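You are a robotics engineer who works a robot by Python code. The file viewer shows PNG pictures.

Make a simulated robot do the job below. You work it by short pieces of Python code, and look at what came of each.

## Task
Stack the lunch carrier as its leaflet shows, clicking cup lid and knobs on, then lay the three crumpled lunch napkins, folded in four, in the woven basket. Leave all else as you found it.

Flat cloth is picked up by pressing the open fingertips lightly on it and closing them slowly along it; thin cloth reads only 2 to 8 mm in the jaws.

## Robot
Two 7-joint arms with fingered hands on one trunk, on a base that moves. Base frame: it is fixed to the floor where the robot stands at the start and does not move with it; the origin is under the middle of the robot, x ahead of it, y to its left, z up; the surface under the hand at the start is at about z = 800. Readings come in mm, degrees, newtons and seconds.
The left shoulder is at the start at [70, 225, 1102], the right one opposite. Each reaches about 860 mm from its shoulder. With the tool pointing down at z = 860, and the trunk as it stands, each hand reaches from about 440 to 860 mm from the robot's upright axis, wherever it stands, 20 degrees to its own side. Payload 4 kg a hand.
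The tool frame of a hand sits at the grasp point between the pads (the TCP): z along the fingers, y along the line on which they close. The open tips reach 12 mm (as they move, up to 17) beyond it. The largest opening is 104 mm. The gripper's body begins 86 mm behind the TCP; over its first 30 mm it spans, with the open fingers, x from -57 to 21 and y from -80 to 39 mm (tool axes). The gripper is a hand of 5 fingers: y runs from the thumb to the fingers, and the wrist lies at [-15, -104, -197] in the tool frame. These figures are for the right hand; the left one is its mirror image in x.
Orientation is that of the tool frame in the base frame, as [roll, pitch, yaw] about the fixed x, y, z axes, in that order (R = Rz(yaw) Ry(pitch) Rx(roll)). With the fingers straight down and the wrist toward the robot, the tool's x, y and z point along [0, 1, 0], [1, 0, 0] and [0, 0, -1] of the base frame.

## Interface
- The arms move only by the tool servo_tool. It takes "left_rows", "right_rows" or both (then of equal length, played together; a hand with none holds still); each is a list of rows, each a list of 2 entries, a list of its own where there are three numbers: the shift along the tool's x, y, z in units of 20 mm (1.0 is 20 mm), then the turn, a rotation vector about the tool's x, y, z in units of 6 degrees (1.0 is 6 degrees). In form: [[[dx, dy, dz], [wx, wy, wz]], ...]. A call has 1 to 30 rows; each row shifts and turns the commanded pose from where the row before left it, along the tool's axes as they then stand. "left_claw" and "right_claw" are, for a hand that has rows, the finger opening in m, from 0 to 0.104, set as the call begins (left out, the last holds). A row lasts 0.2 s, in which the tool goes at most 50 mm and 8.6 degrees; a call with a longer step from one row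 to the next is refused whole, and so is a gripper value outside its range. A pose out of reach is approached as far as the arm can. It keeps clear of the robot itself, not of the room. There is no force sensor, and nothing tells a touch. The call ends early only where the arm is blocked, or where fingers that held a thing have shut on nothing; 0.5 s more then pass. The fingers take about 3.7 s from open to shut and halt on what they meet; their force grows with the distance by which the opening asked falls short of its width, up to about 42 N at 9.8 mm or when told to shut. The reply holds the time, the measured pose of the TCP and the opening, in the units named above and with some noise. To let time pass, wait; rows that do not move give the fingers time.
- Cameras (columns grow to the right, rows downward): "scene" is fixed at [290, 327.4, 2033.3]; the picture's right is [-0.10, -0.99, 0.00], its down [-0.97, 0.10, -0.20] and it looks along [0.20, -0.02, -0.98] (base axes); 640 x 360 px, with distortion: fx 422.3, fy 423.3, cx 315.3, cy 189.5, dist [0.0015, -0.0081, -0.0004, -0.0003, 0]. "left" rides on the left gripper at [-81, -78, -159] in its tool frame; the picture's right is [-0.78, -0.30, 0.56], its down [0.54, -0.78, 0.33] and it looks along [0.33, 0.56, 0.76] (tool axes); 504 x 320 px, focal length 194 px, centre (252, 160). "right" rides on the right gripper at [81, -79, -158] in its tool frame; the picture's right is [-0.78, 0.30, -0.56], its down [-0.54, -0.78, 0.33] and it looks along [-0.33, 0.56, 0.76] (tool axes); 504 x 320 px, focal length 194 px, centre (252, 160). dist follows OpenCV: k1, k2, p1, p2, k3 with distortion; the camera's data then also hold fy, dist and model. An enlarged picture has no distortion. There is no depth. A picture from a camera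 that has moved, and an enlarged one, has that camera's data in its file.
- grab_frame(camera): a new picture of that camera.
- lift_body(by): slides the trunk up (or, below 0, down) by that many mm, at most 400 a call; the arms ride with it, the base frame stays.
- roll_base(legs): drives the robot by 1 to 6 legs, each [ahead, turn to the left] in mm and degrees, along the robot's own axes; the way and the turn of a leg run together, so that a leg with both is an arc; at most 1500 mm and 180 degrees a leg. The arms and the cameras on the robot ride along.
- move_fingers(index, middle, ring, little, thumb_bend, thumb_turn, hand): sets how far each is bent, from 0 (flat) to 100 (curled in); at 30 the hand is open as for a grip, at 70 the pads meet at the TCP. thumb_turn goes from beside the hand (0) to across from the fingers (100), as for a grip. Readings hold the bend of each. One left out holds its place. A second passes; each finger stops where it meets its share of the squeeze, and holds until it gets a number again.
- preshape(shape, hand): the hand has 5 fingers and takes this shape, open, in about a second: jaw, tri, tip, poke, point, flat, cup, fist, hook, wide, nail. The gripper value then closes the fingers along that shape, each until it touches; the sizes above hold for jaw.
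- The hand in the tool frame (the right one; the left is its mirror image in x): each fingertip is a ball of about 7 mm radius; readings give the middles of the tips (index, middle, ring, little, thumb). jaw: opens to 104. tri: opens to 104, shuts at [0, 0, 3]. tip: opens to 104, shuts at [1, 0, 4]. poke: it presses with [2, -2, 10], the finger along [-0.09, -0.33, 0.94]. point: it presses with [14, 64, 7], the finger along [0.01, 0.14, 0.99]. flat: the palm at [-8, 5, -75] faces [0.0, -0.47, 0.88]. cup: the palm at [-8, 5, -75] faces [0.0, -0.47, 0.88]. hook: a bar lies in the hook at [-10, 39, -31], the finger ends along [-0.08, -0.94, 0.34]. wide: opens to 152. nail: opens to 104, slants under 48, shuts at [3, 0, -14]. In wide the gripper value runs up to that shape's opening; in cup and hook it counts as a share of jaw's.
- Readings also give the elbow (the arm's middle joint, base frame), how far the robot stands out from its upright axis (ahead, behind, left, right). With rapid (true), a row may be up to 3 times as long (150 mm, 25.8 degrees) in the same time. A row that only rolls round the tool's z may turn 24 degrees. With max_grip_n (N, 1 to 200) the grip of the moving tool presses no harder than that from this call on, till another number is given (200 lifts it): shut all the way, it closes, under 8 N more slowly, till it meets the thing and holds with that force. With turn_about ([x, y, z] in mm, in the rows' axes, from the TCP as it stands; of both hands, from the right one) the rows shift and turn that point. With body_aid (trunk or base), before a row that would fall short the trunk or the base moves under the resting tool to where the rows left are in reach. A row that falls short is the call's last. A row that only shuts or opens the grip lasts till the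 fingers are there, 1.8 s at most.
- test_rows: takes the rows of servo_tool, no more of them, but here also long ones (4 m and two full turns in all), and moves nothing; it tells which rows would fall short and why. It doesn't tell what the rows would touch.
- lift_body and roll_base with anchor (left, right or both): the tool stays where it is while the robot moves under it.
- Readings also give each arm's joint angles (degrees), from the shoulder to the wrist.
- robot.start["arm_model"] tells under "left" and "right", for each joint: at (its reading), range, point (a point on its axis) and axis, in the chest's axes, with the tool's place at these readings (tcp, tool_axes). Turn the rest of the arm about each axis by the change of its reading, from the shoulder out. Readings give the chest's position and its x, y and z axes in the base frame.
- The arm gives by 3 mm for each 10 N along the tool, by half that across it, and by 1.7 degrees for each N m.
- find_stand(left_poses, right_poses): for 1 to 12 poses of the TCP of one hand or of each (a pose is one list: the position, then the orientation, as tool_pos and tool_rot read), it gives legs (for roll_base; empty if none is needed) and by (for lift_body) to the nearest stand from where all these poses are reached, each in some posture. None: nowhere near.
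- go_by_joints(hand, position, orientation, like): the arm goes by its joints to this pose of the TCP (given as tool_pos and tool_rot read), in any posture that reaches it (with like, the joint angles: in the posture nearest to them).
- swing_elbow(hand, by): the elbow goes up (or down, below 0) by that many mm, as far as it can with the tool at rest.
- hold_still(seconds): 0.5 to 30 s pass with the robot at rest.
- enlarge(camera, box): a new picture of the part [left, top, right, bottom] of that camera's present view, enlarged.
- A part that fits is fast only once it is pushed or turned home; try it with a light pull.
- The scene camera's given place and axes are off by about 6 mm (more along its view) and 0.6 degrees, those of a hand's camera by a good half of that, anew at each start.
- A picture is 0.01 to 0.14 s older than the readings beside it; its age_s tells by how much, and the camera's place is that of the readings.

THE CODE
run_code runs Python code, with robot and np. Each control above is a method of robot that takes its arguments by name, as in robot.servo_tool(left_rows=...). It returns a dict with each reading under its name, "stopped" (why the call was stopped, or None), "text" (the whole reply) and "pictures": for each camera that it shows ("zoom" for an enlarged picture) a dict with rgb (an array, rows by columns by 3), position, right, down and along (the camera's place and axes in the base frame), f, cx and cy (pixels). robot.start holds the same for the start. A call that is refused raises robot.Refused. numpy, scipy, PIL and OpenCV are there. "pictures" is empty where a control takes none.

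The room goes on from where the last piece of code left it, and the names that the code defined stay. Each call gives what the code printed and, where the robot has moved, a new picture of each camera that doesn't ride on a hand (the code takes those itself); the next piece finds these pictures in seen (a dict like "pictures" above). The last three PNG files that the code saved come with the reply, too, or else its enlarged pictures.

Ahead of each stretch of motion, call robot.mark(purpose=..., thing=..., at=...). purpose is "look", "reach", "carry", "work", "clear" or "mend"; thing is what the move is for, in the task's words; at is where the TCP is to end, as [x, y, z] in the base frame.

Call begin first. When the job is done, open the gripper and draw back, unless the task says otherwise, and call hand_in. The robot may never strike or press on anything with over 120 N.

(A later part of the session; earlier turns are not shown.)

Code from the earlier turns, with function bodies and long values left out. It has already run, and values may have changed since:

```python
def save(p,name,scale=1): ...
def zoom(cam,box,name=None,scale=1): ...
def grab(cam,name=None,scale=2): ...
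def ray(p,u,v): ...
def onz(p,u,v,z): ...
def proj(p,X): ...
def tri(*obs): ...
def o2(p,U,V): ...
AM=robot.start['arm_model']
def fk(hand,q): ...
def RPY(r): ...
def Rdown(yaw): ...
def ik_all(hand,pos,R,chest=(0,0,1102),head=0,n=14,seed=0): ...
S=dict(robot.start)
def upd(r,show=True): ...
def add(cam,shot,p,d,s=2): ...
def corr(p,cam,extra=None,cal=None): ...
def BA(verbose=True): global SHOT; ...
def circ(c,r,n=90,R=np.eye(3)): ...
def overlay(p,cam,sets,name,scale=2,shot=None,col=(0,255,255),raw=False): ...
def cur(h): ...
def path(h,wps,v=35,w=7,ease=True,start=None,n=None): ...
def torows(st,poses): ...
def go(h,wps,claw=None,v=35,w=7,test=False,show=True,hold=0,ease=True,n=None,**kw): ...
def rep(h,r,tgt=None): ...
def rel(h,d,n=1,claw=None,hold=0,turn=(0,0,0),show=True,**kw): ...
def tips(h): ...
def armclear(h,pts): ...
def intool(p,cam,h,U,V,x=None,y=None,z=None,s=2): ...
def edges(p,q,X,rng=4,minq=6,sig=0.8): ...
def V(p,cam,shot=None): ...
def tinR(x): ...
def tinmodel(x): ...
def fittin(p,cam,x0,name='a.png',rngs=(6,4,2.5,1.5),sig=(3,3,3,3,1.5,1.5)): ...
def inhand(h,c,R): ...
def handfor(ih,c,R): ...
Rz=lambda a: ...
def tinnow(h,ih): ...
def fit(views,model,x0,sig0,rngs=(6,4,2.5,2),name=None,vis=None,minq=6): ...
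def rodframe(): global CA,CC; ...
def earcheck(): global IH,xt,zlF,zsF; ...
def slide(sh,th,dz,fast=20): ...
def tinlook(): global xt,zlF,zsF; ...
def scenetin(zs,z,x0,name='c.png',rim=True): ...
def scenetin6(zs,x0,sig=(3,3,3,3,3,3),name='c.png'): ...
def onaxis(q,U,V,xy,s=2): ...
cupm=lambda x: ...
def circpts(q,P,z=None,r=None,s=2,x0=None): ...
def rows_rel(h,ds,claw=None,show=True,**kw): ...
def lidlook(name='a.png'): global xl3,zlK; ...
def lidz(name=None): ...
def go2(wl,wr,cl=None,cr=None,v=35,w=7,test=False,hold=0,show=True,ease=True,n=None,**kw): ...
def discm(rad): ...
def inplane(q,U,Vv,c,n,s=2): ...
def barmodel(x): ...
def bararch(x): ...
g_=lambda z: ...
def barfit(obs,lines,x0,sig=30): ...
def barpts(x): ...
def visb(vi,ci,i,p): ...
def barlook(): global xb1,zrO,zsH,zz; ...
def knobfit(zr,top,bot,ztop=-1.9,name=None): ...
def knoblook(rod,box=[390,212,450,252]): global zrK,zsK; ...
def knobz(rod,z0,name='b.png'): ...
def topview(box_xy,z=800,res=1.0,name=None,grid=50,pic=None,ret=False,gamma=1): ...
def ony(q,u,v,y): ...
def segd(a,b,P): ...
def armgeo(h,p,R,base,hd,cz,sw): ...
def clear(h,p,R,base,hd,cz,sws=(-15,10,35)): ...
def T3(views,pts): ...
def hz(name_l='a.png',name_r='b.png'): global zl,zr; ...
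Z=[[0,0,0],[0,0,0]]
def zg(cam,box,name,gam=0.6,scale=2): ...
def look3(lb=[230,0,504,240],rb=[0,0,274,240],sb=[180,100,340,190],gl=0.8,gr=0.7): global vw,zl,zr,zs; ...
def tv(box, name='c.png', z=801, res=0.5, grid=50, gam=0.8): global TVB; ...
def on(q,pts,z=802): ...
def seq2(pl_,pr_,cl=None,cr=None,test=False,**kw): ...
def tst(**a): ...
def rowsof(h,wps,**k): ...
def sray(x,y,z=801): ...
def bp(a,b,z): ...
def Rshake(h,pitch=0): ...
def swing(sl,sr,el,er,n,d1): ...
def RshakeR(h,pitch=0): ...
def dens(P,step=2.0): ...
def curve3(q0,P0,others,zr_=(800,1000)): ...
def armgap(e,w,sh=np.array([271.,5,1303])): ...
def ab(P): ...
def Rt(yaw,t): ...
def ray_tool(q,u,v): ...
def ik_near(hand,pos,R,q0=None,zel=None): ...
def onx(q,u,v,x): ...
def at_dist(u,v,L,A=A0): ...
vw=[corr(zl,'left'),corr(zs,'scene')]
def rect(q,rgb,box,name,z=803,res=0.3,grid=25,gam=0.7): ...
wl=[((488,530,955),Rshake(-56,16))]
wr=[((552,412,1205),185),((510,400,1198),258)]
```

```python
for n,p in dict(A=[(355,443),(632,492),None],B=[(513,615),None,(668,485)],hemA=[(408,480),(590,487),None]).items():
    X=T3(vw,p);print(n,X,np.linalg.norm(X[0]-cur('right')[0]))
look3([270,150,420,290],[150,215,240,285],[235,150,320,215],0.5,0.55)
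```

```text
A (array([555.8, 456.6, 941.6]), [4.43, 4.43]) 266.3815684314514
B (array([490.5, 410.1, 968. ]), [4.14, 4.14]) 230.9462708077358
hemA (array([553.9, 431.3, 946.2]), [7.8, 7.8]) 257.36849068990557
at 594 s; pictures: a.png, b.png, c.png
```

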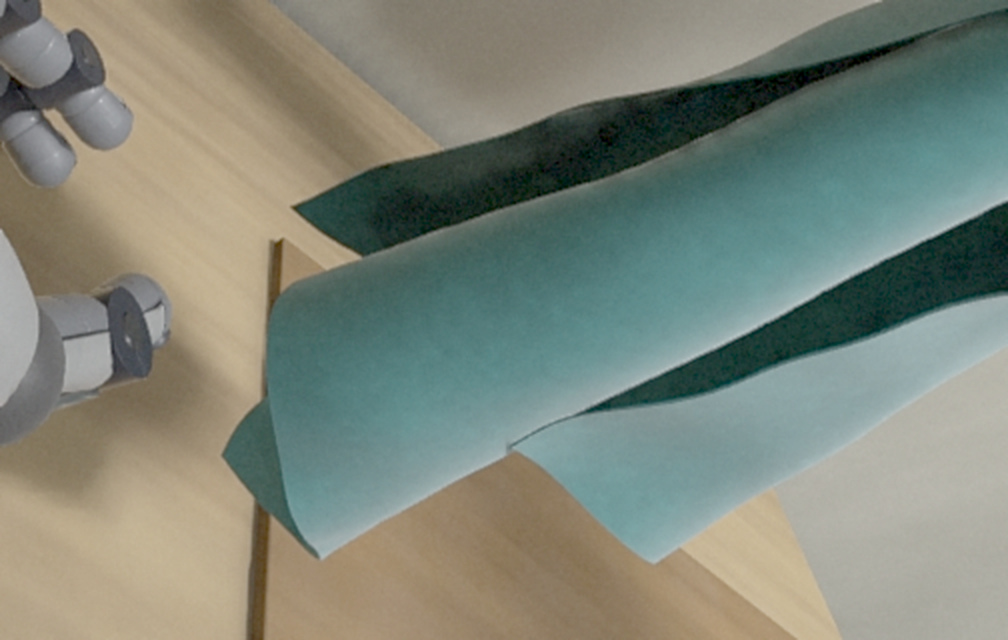

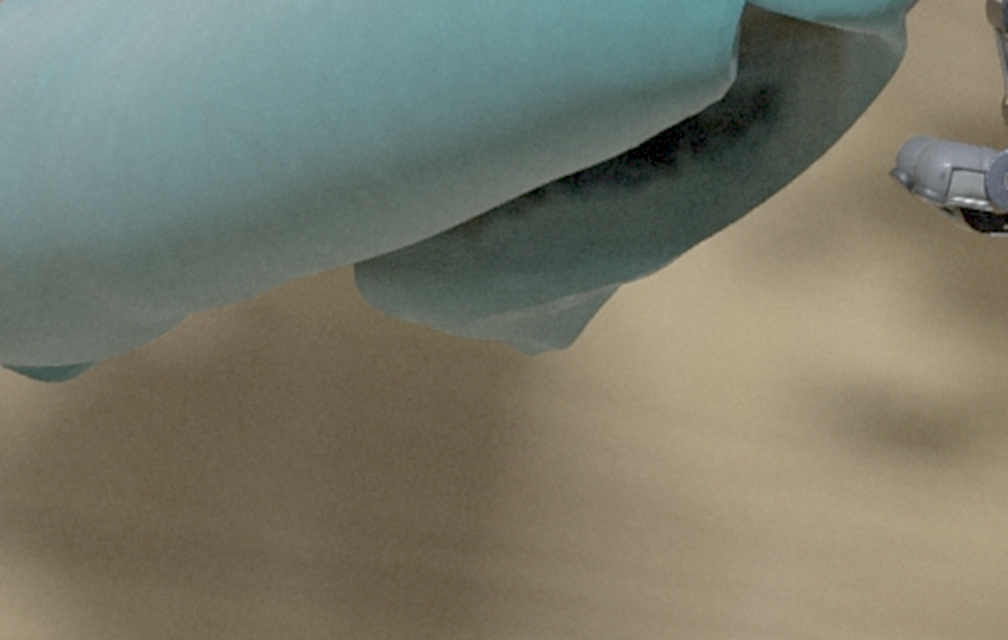

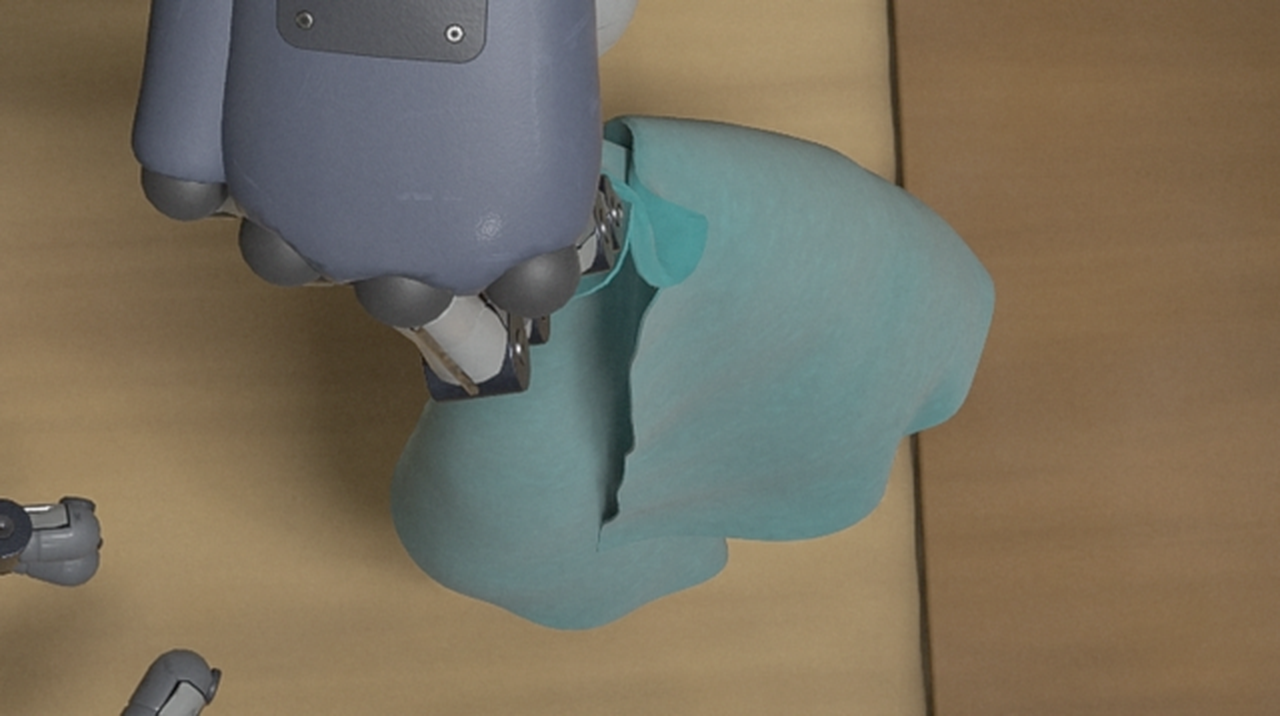

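```python
for n,p in dict(A=[(291,208),(532,355),None],A2=[(380,167),(568,348),None],B=[(507,447),None,(598,552)],B2=[(655,562),None,(860,530)]).items():
    X=T3(vw,p);print(n,X,np.linalg.norm(X[0]-cur('right')[0]))
eL=[(291,208),(380,167),(445,148),(520,128),(580,105),(680,85),(750,72),(900,42),(1008,12)]
eR=[(532,355),(568,348),(595,315),(620,285),(660,272),(740,218),(820,158),(880,95),(906,45)]
print('edge',curve3(vw[0],eL,[(vw[1],eR)],(900,1200)))
hL=[(291,208),(330,232),(368,255)]
hR=[(532,355),(500,342),(440,328),(385,315),(360,295),(355,265)]
print('hem',curve3(vw[0],hL,[(vw[1],hR)],(900,1000)))
# roll nearest to the left hand
print('roll',curve3(vw[2],[(395,500),(430,570),(500,603),(575,630),(650,595),(725,565)],[(vw[0],[(360,260),(285,290),(268,330),(270,400),(285,490),(320,558)])],(860,1000)))
```

```text
A (array([560.9, 453.5, 937.7]), [0.28, 0.28]) 270.41739958811826
A2 (array([559.1, 449.4, 969.3]), [0.51, 0.51]) 238.91337342225123
B (array([488.5, 413.6, 967.4]), [0.44, 0.44]) 231.8973264183959
B2 (array([488.4, 353.3, 964.4]), [1.45, 1.45]) 239.15005749528905
edge [([561.0, 453.2, 937.5], 3.0), ([560.0, 448.2, 968.5], 0.2), ([552.1, 447.2, 989.5], 0.7), ([562.1, 431.9, 1004.0], 1.3), ([553.1, 435.0, 1022.0], 0.5), ([560.9, 417.5, 1040.5], 12.9), ([560.0, 410.7, 1054.0], 25.4), ([498.7, 454.8, 1079.5], 58.8), ([505.4, 442.9, 1093.5], 53.5)]
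hem [([561.0, 453.2, 937.5], 1.0), ([559.5, 438.9, 940.0], 2.1), ([558.2, 425.0, 942.5], 0.7)]
roll [([511.4, 462.4, 939.5], 0.2), ([495.0, 456.4, 932.0], 1.0), ([487.2, 441.6, 921.0], 0.7), ([480.0, 425.0, 913.0], 1.0), ([489.1, 407.1, 898.5], 1.0), ([497.2, 388.7, 884.0], 1.9)]
at 594 s; pictures: none, as the robot has not moved
```

```python
wl=[((507,508,955),Rshake(-62,16))]
wr=[((510,400,1198),290)]
go2(wl,wr,test=True,w=6)
robot.mark(purpose='reach',thing='teal napkin, second corner',at=[507,508,955])
go2(wl,wr,w=6,hold=3)
look3([255,150,375,260],[140,205,250,295],[215,150,315,225],0.55,0.55)
```

```text
every row is in reach
left fingertips at the last pose, as now bent (base frame): [[529.0, 511.0, 962.0], [526.0, 516.0, 945.0], [473.0, 557.0, 946.0], [468.0, 564.0, 937.0], [489.0, 494.0, 954.0]]
right fingertips at the last pose, as now bent (base frame): [[514.0, 393.0, 1195.0], [503.0, 404.0, 1193.0], [505.0, 425.0, 1264.0], [502.0, 436.0, 1268.0], [515.0, 406.0, 1194.0]]
left t 596.6 stopped None pos [507.0, 507.2, 954.9] rot [-180.0, 74.0, 118.0] open 25.7 err [ 0.  -0.8 -0.1] 
  q [2.4, 52.9, -35.4, 102.7, -30.5, 13.2, 152.0] elb [33.0, 671.0, 1097.0] chest [122.7, 188.5, 1304.4]
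  >> ["left joints allow a turn about the tool's z of: [340.0, -60.0]", "right joints allow a turn about the tool's z of: [240.0, -60.0]"]
right t 596.6 stopped None pos [510.1, 400.3, 1198.0] rot [-179.8, -0.1, -70.1] open 0.0 err [0.1 0.3 0. ] 
  q [96.8, -0.1, -83.2, 64.7, 129.6, -110.8, -103.1] elb [567.0, 145.0, 1346.0] chest [122.7, 188.5, 1304.4]
  >> ["left joints allow a turn about the tool's z of: [340.0, -60.0]", "right joints allow a turn about the tool's z of: [240.0, -60.0]"]
at 598 s; pictures: scene, a.png, b.png, c.png
```

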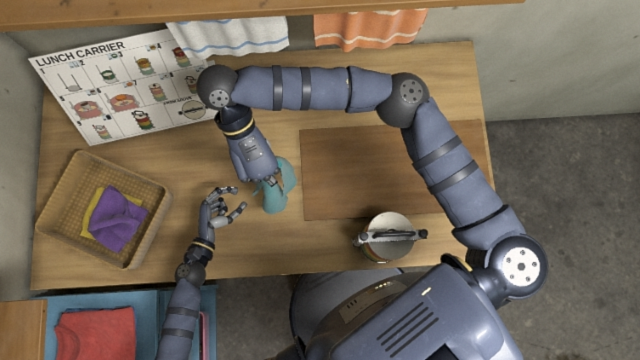

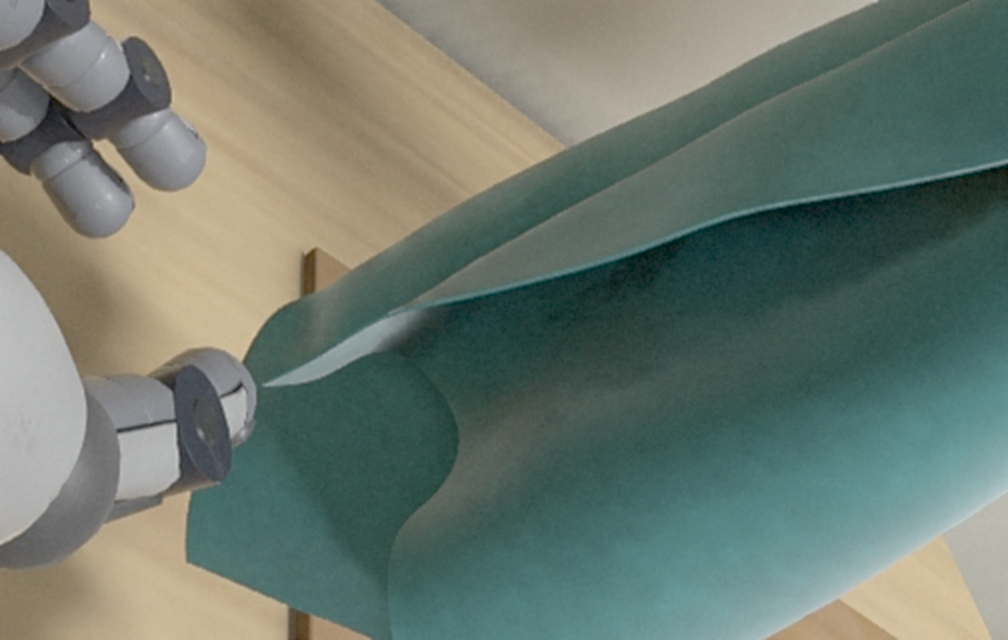

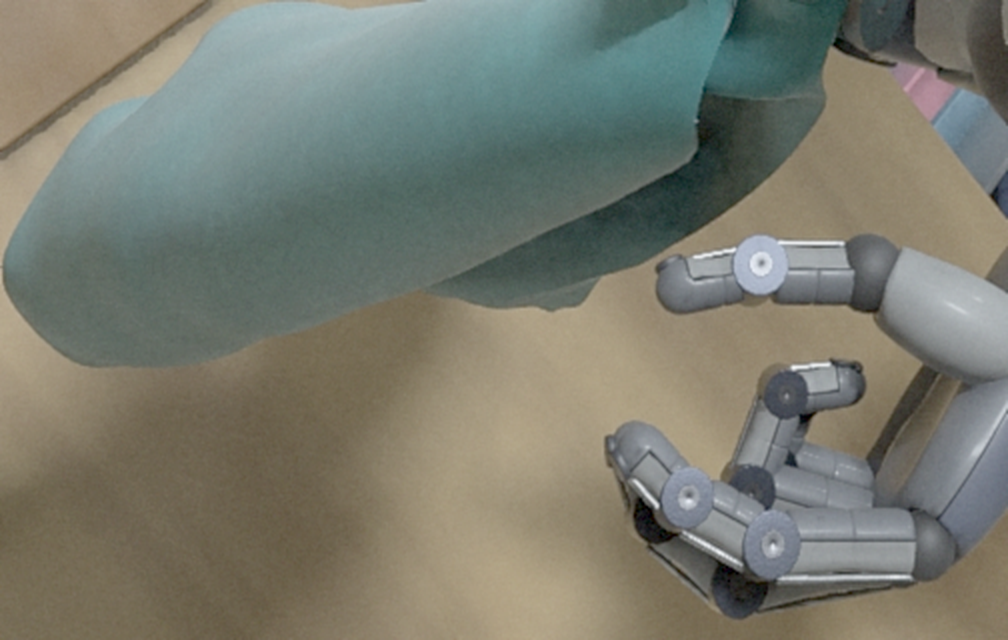

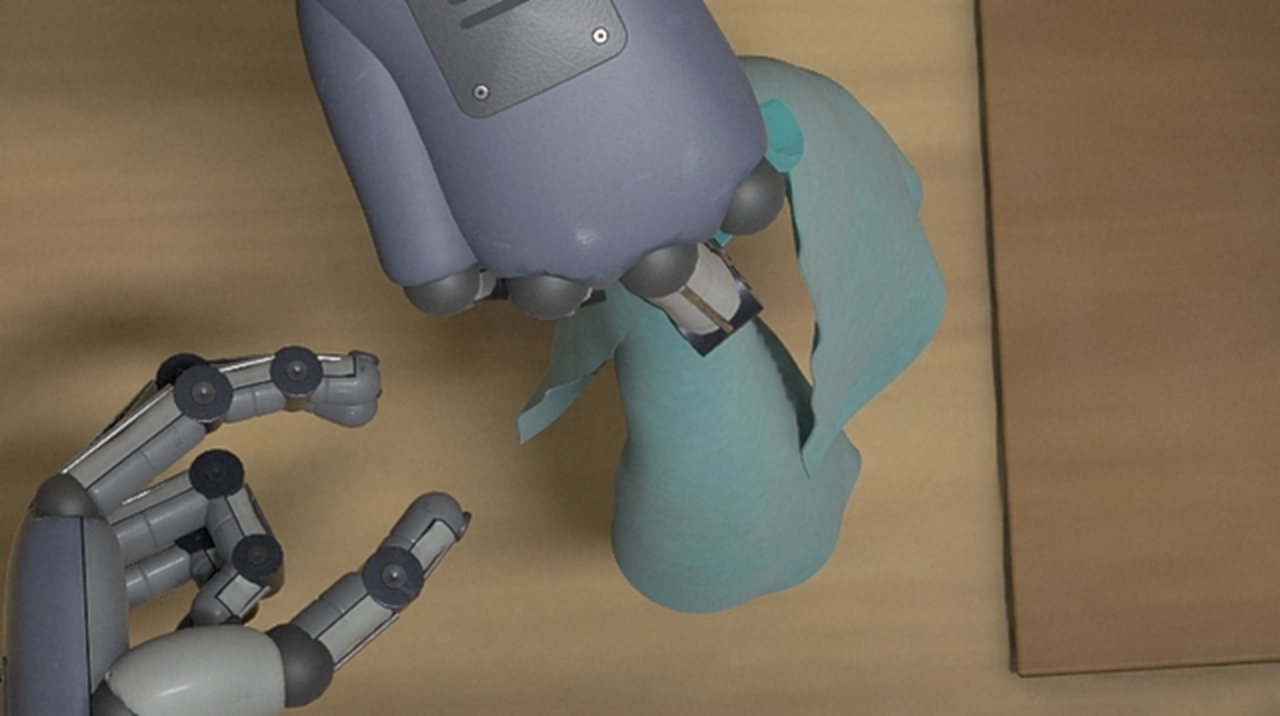

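```python
p0,R0=cur('left')
for n,p in dict(A=[(262,386),(552,310),(520,443)],A2=[(388,314),(582,304),(518,416)],idx=[(168,150),(635,450),(358,380)],th=[(218,390),(685,285),(437,520)]).items():
    X=T3(vw,p);print(n,X,np.round(R0.T@(X[0]-p0),1))
print(S['left_fingertips'])
for X,e in curve3(vw[0],[(262,386),(310,380),(345,362),(385,350),(430,375),(458,435)],[(vw[2],[(520,443),(560,412),(590,378),(617,350),(630,330)]),(vw[1],[(552,310),(500,307),(460,300),(425,288)])],(900,1000)): print('hem',X,e,np.round(R0.T@(np.array(X)-p0),1))
```

```text
A (array([512. , 470.8, 938.5]), [2.06, 3.77, 2.24]) [  6.3 -12.7  37.7]
A2 (array([512.9, 467.2, 968.9]), [1.71, 3.49, 2.06]) [-24.  -13.6  32.8]
idx (array([528.5, 509.9, 960.6]), [1.06, 0.48, 1.13]) [-7.6 20.3  5.8]
th (array([488.4, 492.8, 956.2]), [0.39, 0.81, 1.16]) [ -2.3 -23.2   3.5]
[[-8.2, 20.9, 3.5], [9.4, 20.7, 4.2], [25.1, -7.1, -55.4], [37.1, -8.6, -61.6], [-0.2, -21.2, 2.8]]
hem [527.6, 454.5, 922.0] 3.1 [16.1 -6.6 63.1]
hem [531.8, 444.7, 926.5] 5.3 [ 8.9 -7.4 72.1]
hem [533.7, 441.8, 934.5] 1.2 [ 0.2 -7.1 73.2]
hem [534.0, 438.3, 943.0] 9.8 [-8.8 -8.5 73.9]
hem [528.2, 431.4, 948.5] 54.7 [-15.  -16.9  75.7]
hem [517.4, 424.6, 948.0] 121.5 [-14.8 -29.6  76.7]
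at 598 s; pictures: none, as the robot has not moved
```

```python
w1=p0+R0@np.array([-7,-11.5,18]);w2=p0+R0@np.array([-9,-11,48])
robot.mark(purpose='reach',thing='teal napkin, second corner',at=w2.round().tolist())
go('left',[(w1,R0),(w2,R0)],v=14)
look3([245,160,335,235],[140,205,250,295],[230,155,300,210],0.55,0.55)
```

```text
left t 599.2 stopped None pos [520.7, 459.1, 949.6] rot [-180.0, 74.0, 118.0] open 25.7 err [ 0.6 -0.  -0.7] 
  q [6.4, 49.4, -43.0, 104.9, -31.7, 5.6, 151.1] elb [52.0, 662.0, 1082.0] chest [122.9, 188.6, 1304.4]
  >> ["left joints allow a turn about the tool's z of: [350.0, -70.0]"]
at 599 s; pictures: scene, a.png, b.png, c.png
```

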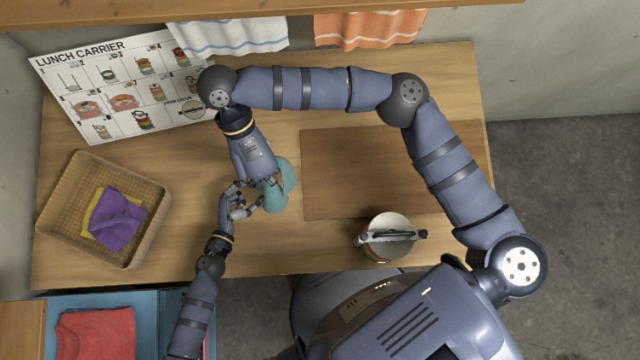

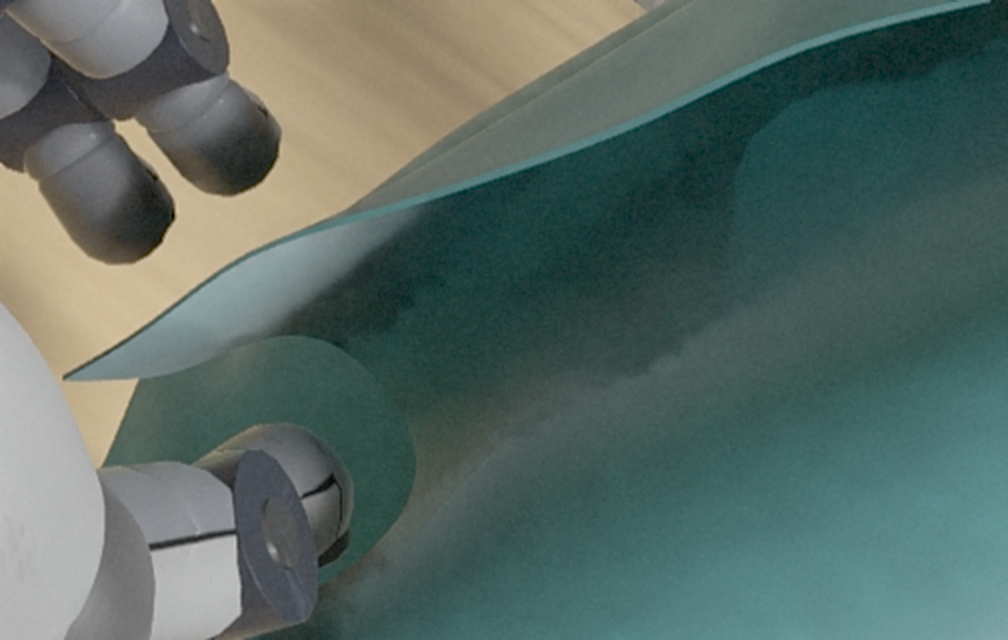

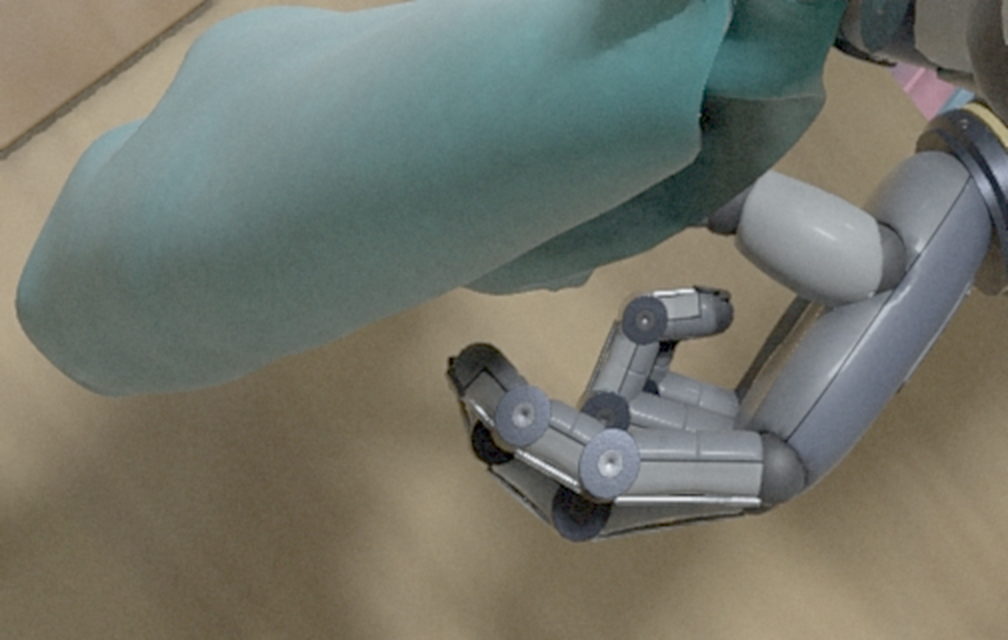

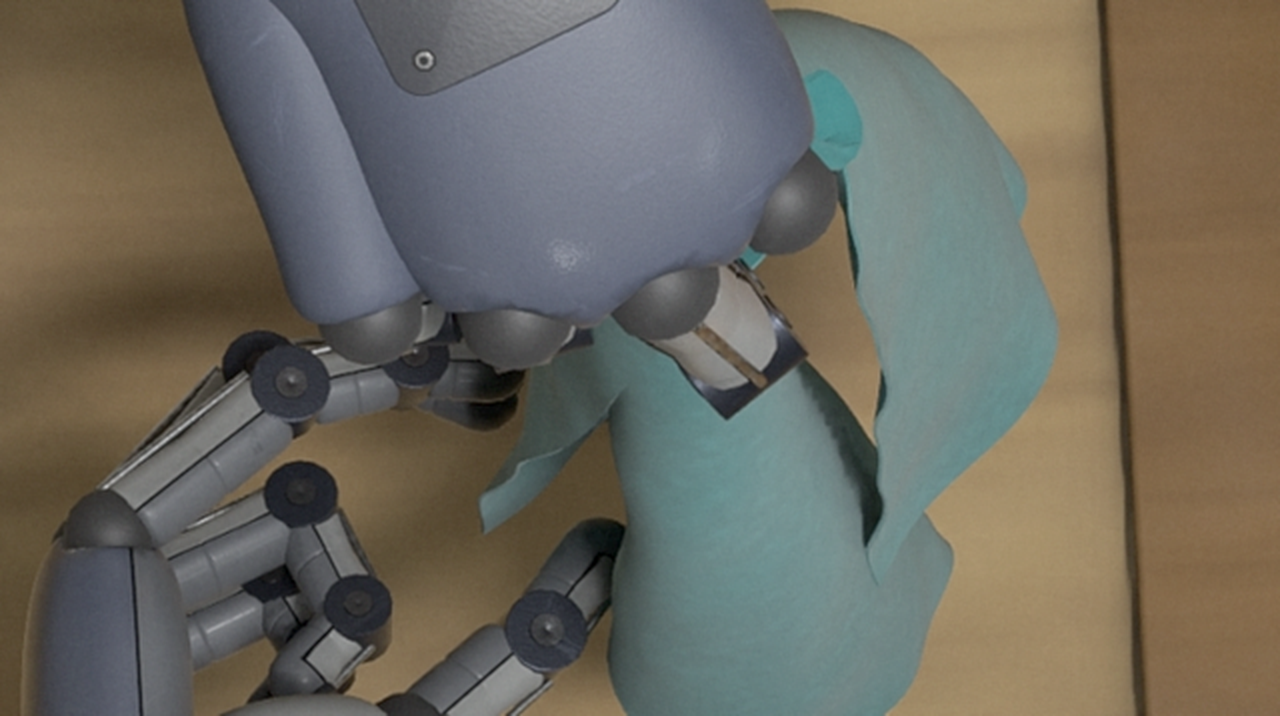

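```python
p0,R0=cur('left')
for n,p in dict(A=[(63,377),None,(485,533)],A2=[(290,237),None,(480,497)]).items():
    X=T3(vw,p);print(n,X,np.round(R0.T@(X[0]-p0),1))
```

```text
A (array([511. , 468.9, 938.3]), [0.38, 0.38]) [14.5 -4.  -9.6]
A2 (array([510.8, 464.6, 973.5]), [0.06, 0.06]) [-20.4  -6.2 -15.7]
at 599 s; pictures: none, as the robot has not moved
```

```python
robot.mark(purpose='reach',thing='teal napkin, second corner',at=p0.round().tolist())
r=robot.servo_tool(left_rows=[Z]*4,left_claw=0.0,max_grip_n=15);upd(r)
look3([245,160,335,235],[140,205,250,295],[230,155,300,210],0.55,0.55)
sl,sr=cur('left'),cur('right')
print(np.linalg.norm(sl[0]-sr[0]))
for el,er in [(((620,642,1118),Rdown(98)),((620,384,1118),Rt(258,-25)))]:
    PL,PR=swing(sl,sr,el,er,18,256)
    seq2(PL,PR,test=True)
    for a,b in zip(PL,PR): print(np.round(a[0]),np.round(b[0]),round(np.linalg.norm(a[0]-b[0])),np.round(b[0]+b[1]@np.array([-15,-104,-197])),np.round(a[0]+a[1]@np.array([15,-104,-197])))
    print(max(np.linalg.norm(r[1]) for r in torows(sl,PL))*6)
```

```text
stopped None t 601.1
left [520.5, 459.1, 950.0] [-179.6, 74.0, 118.4] open 0.0 q [6.5, 49.5, -43.0, 105.0, -31.6, 5.5, 151.1] elb [52.0, 663.0, 1083.0]
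right [510.1, 400.2, 1197.7] [-179.9, -0.1, -70.1] open 0.0 q [96.8, -0.1, -83.2, 64.7, 129.6, -110.8, -103.0] elb [567.0, 145.0, 1346.0]
254.81887685177492
every row is in reach
left fingertips at the last pose, as now bent (base frame): [[623.0, 632.0, 1115.0], [620.0, 653.0, 1115.0], [613.0, 664.0, 1185.0], [609.0, 675.0, 1190.0], [612.0, 642.0, 1115.0]]
right fingertips at the last pose, as now bent (base frame): [[622.0, 377.0, 1116.0], [618.0, 392.0, 1111.0], [602.0, 415.0, 1180.0], [603.0, 427.0, 1184.0], [627.0, 388.0, 1117.0]]
[525. 467. 954.] [ 514.  399. 1197.] 253 [ 604.  446. 1396.] [ 344.  589. 1003.]
[529. 476. 959.] [ 519.  397. 1196.] 250 [ 606.  442. 1397.] [ 351.  598. 1018.]
[534. 487. 965.] [ 525.  395. 1195.] 248 [ 608.  438. 1397.] [ 359.  607. 1035.]
[540. 498. 972.] [ 530.  393. 1193.] 245 [ 611.  432. 1397.] [ 368.  616. 1053.]
[546. 511. 980.] [ 537.  390. 1190.] 243 [ 613.  427. 1396.] [ 378.  625. 1073.]
[552. 524. 989.] [ 543.  387. 1186.] 240 [ 615.  421. 1395.] [ 389.  634. 1095.]
[558. 537. 999.] [ 550.  384. 1181.] 239 [ 617.  415. 1392.] [ 400.  642. 1118.]
[ 564.  551. 1010.] [ 557.  381. 1176.] 238 [ 620.  409. 1388.] [ 412.  649. 1141.]
[ 571.  564. 1022.] [ 565.  378. 1169.] 237 [ 622.  404. 1384.] [ 423.  654. 1164.]
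[ 577.  577. 1035.] [ 572.  376. 1163.] 238 [ 624.  400. 1378.] [ 435.  657. 1188.]
[ 583.  589. 1048.] [ 579.  375. 1155.] 239 [ 625.  397. 1373.] [ 447.  659. 1210.]
[ 590.  600. 1061.] [ 586.  375. 1148.] 241 [ 627.  394. 1367.] [ 459.  660. 1231.]
[ 596.  609. 1073.] [ 593.  376. 1142.] 243 [ 629.  393. 1361.] [ 470.  658. 1251.]
[ 601.  617. 1084.] [ 599.  377. 1135.] 246 [ 630.  393. 1356.] [ 481.  656. 1268.]
[ 607.  625. 1094.] [ 605.  379. 1130.] 248 [ 631.  394. 1351.] [ 491.  653. 1283.]
[ 612.  631. 1103.] [ 611.  381. 1125.] 251 [ 632.  395. 1347.] [ 500.  649. 1296.]
[ 616.  637. 1111.] [ 616.  383. 1121.] 254 [ 633.  396. 1343.] [ 508.  645. 1306.]
[ 620.  641. 1118.] [ 620.  385. 1118.] 256 [ 634.  397. 1340.] [ 515.  641. 1315.]
4.971723430248377
at 603 s; pictures: scene, a.png, b.png, c.png
```

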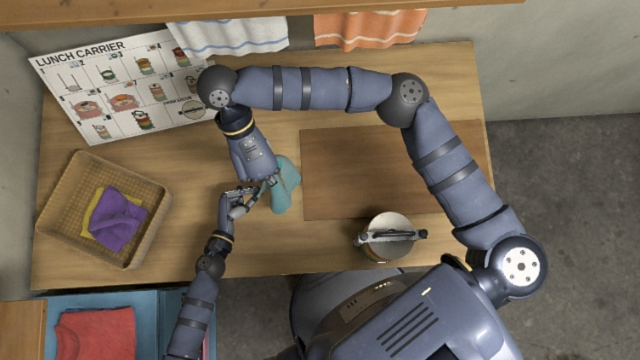

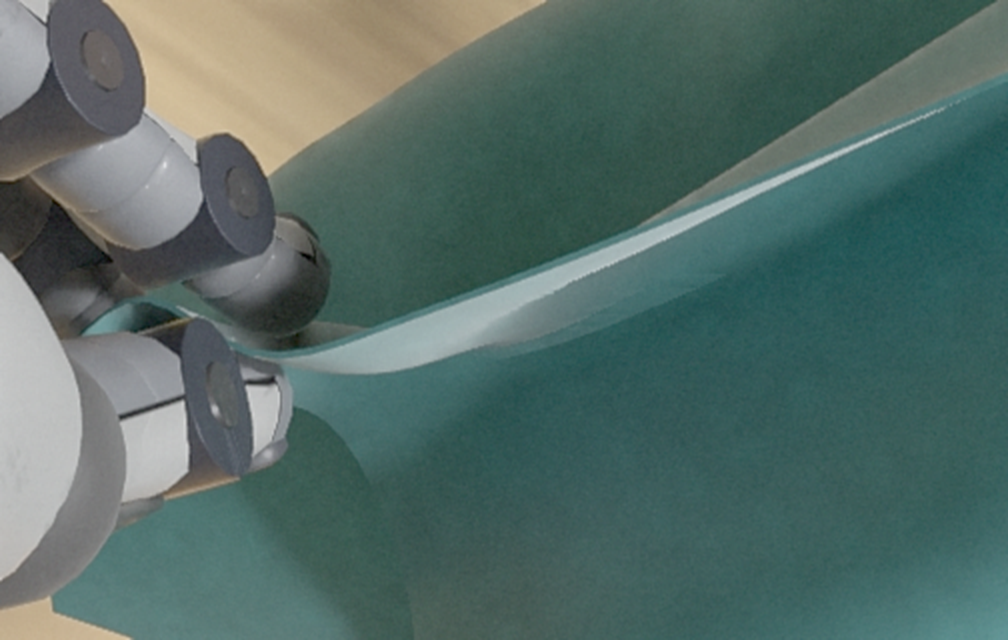

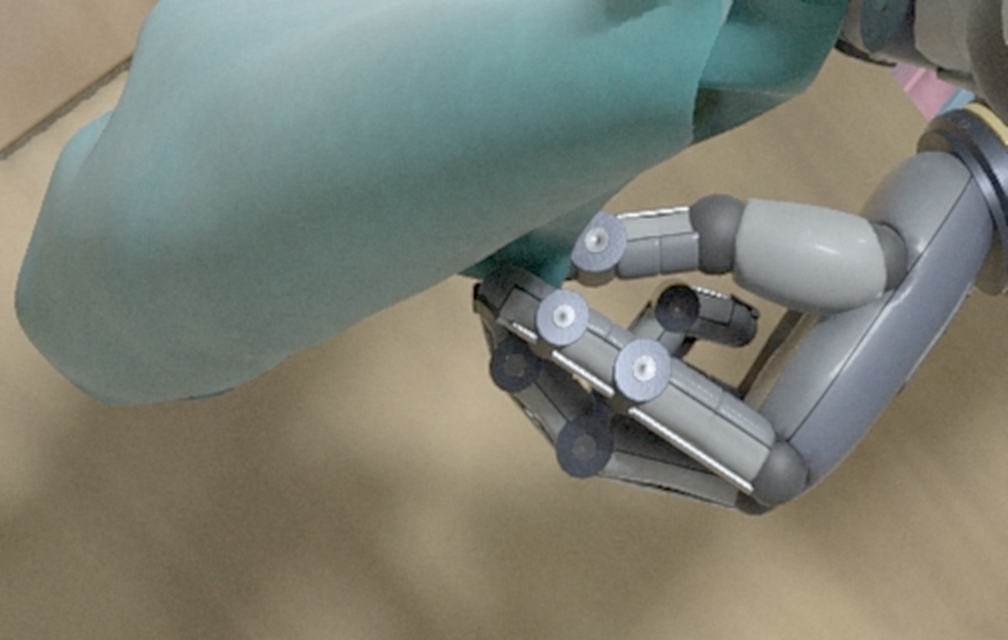

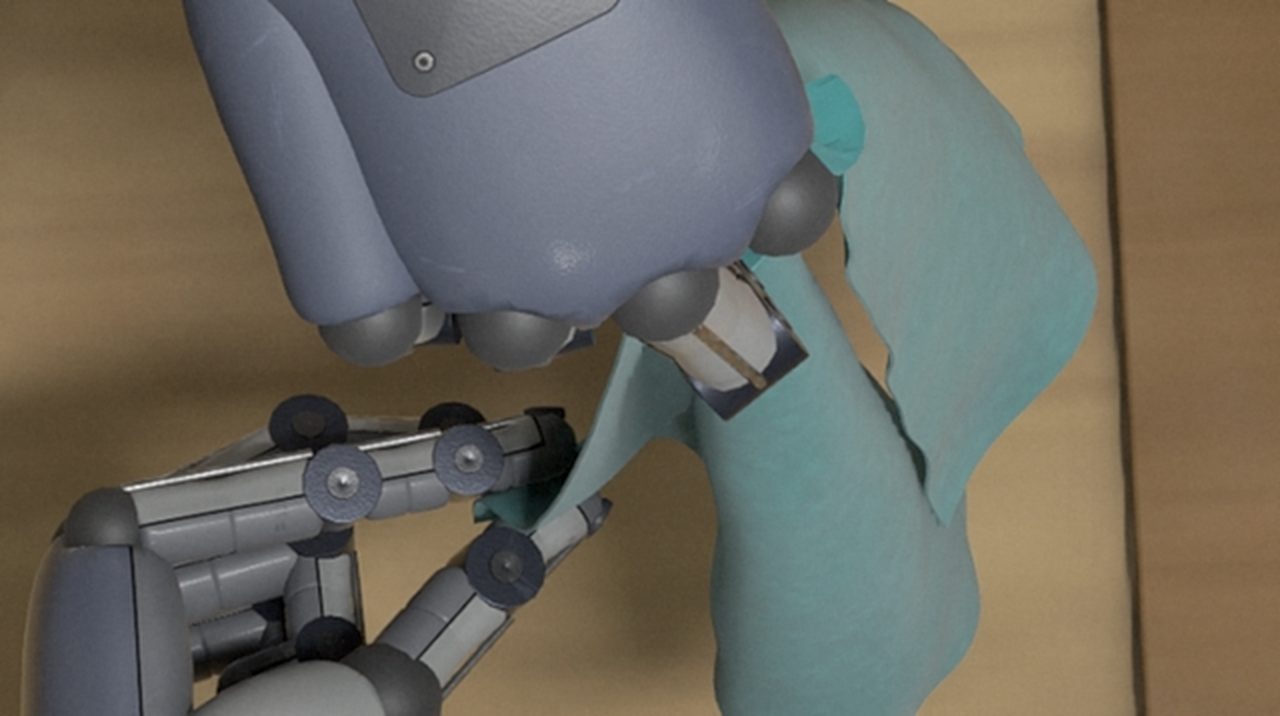

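```python
PL,PR=swing(sl,sr,((615,642,1120),Rdown(98)),((615,386,1120),Rt(258,-25)),18,253)
PL=[(p+np.array([0,0,14*np.sin(np.pi*(i+1)/18)]),R) for i,(p,R) in enumerate(PL)]
PR=[(p+np.array([0,0,14*np.sin(np.pi*(i+1)/18)]),R) for i,(p,R) in enumerate(PR)]
robot.mark(purpose='work',thing='teal napkin, spread it',at=[615,641,1120])
r=seq2(PL,PR)
grab('left','a.png');grab('right','b.png');zg('scene',[140,80,340,230],'c.png',0.8)
```

```text
stopped None t 607.2
left [615.3, 637.5, 1121.9] [179.8, 0.1, 98.0] open 0.0 q [118.9, 46.2, -128.6, 96.1, 84.1, -40.6, 40.8] elb [221.0, 714.0, 1408.0]
right [615.5, 390.6, 1120.6] [-154.9, 0.5, -101.7] open 0.0 q [97.4, 9.5, -93.9, 74.1, 109.5, -87.4, -82.7] elb [587.0, 93.0, 1344.0]
at 608 s; pictures: scene, a.png, b.png, c.png
```

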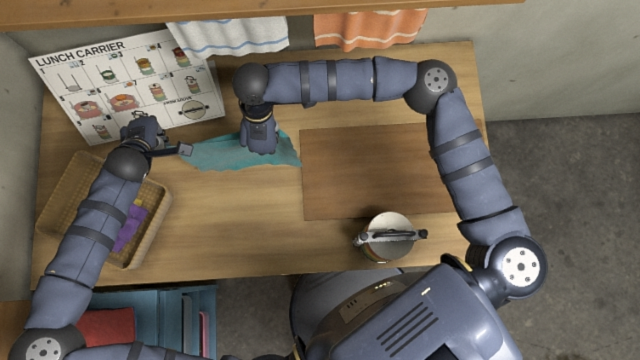

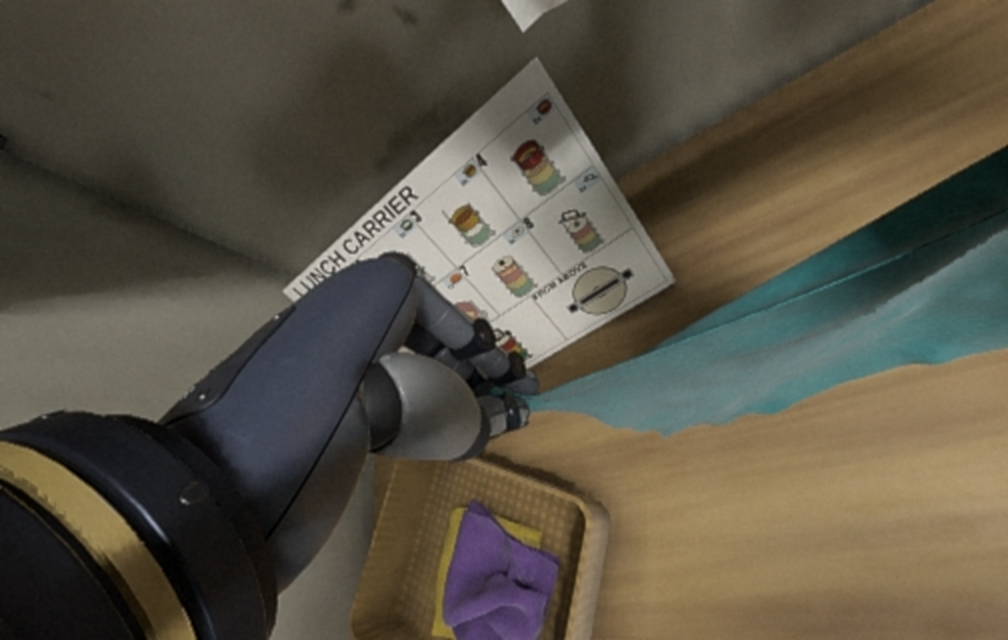

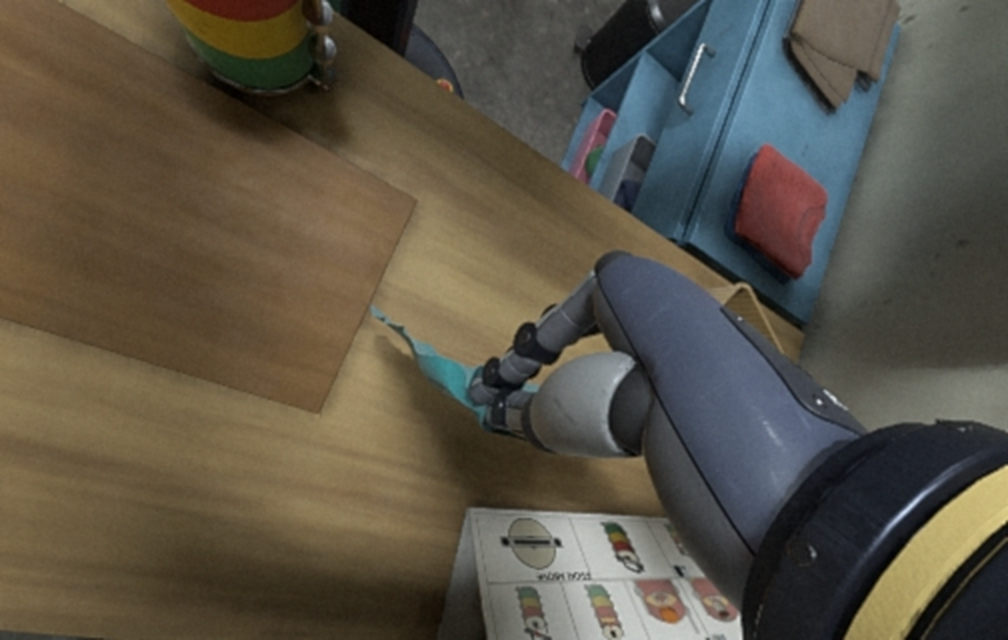

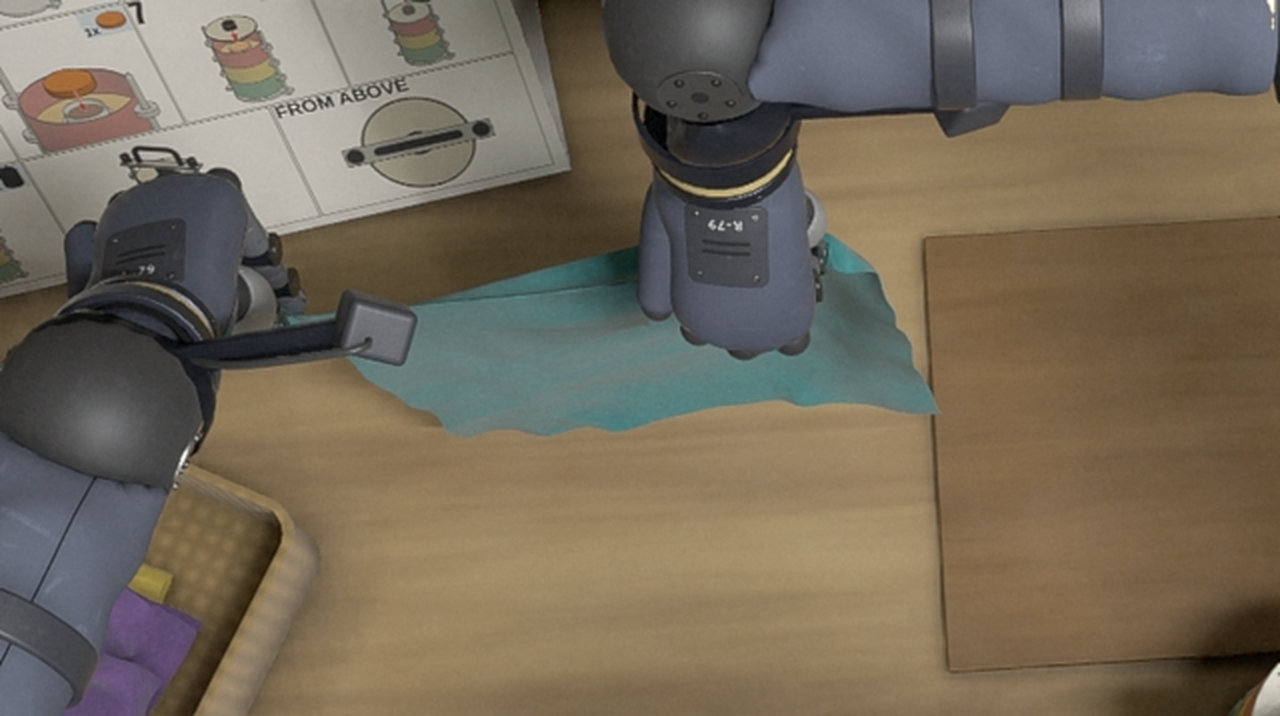

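```python
zg('left',[330,40,504,230],'a.png',0.55);zg('right',[175,145,285,235],'b.png',0.6);zg('scene',[215,115,310,180],'c.png',0.6)
print(S['text'][:0], cur('left')[0],cur('right')[0])
```

```text
[ 615.3  637.5 1121.9] [ 615.5  390.6 1120.6]
at 608 s; pictures: a.png, b.png, c.png
```

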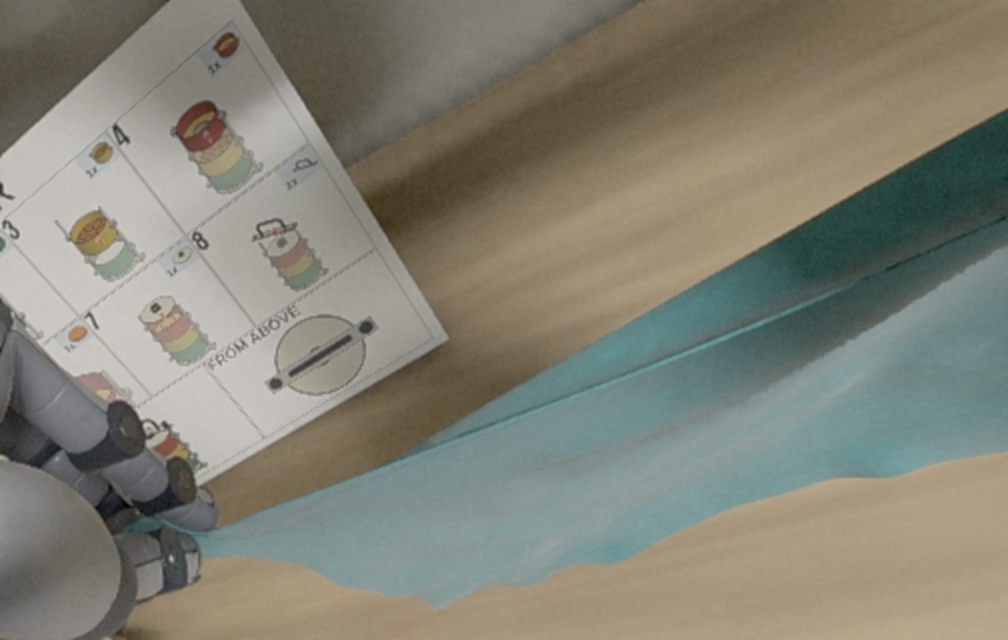

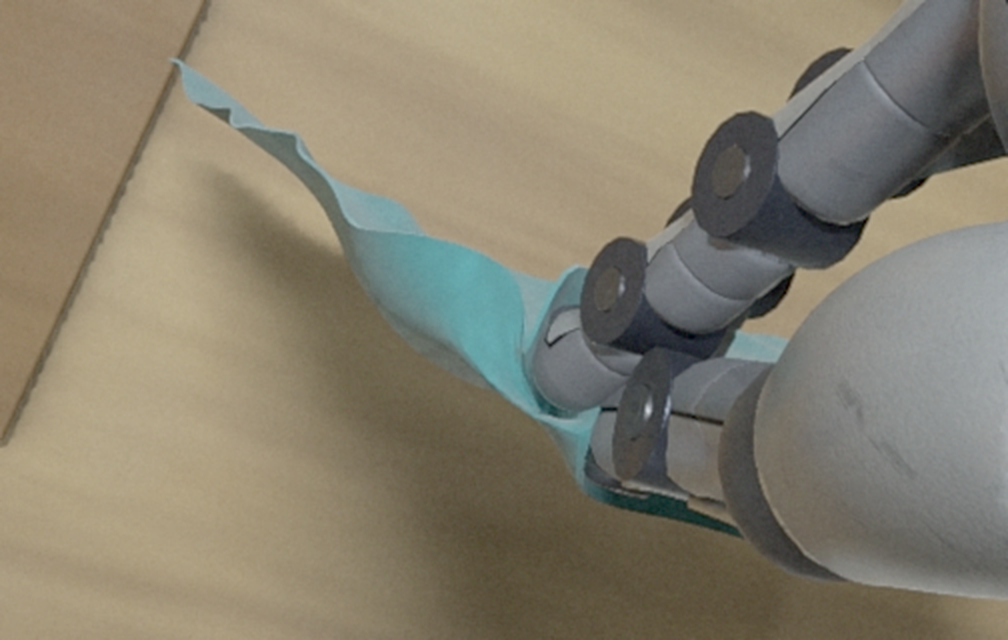

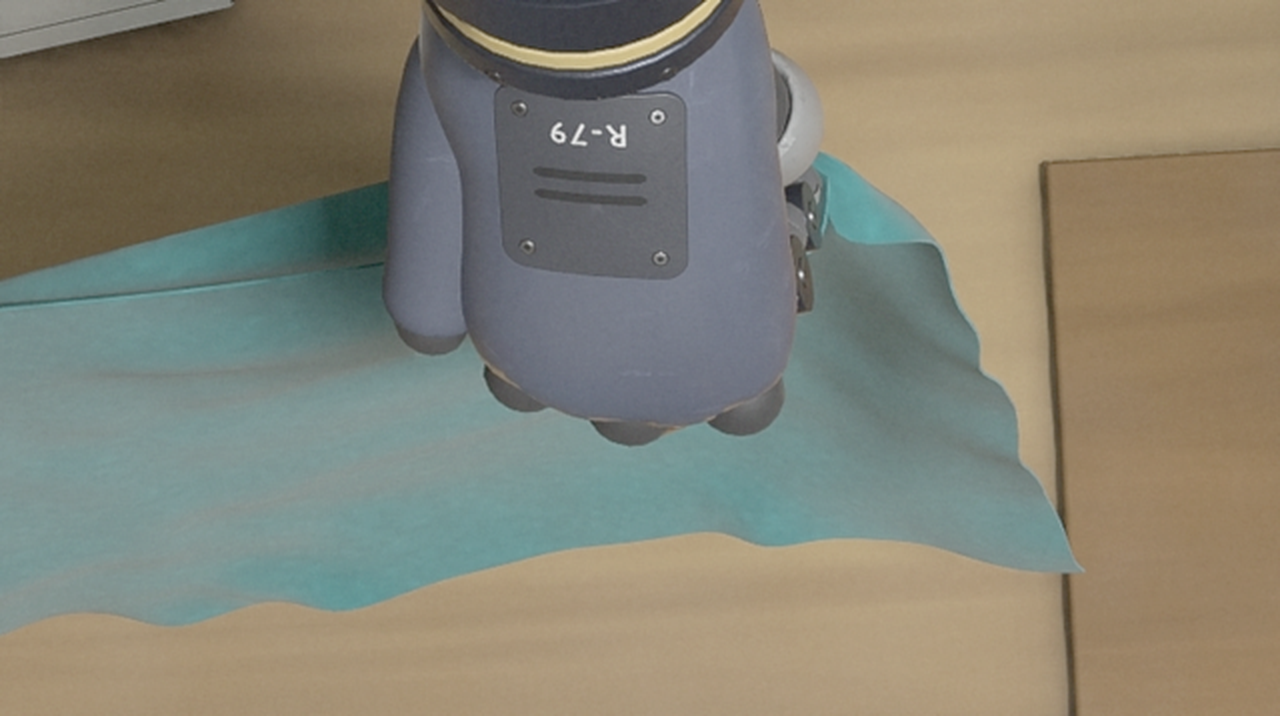

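```python
look3([330,40,504,230],[175,145,285,235],[180,110,310,185],0.55,0.6)
```

```text
at 608 s; pictures: a.png, b.png, c.png
```

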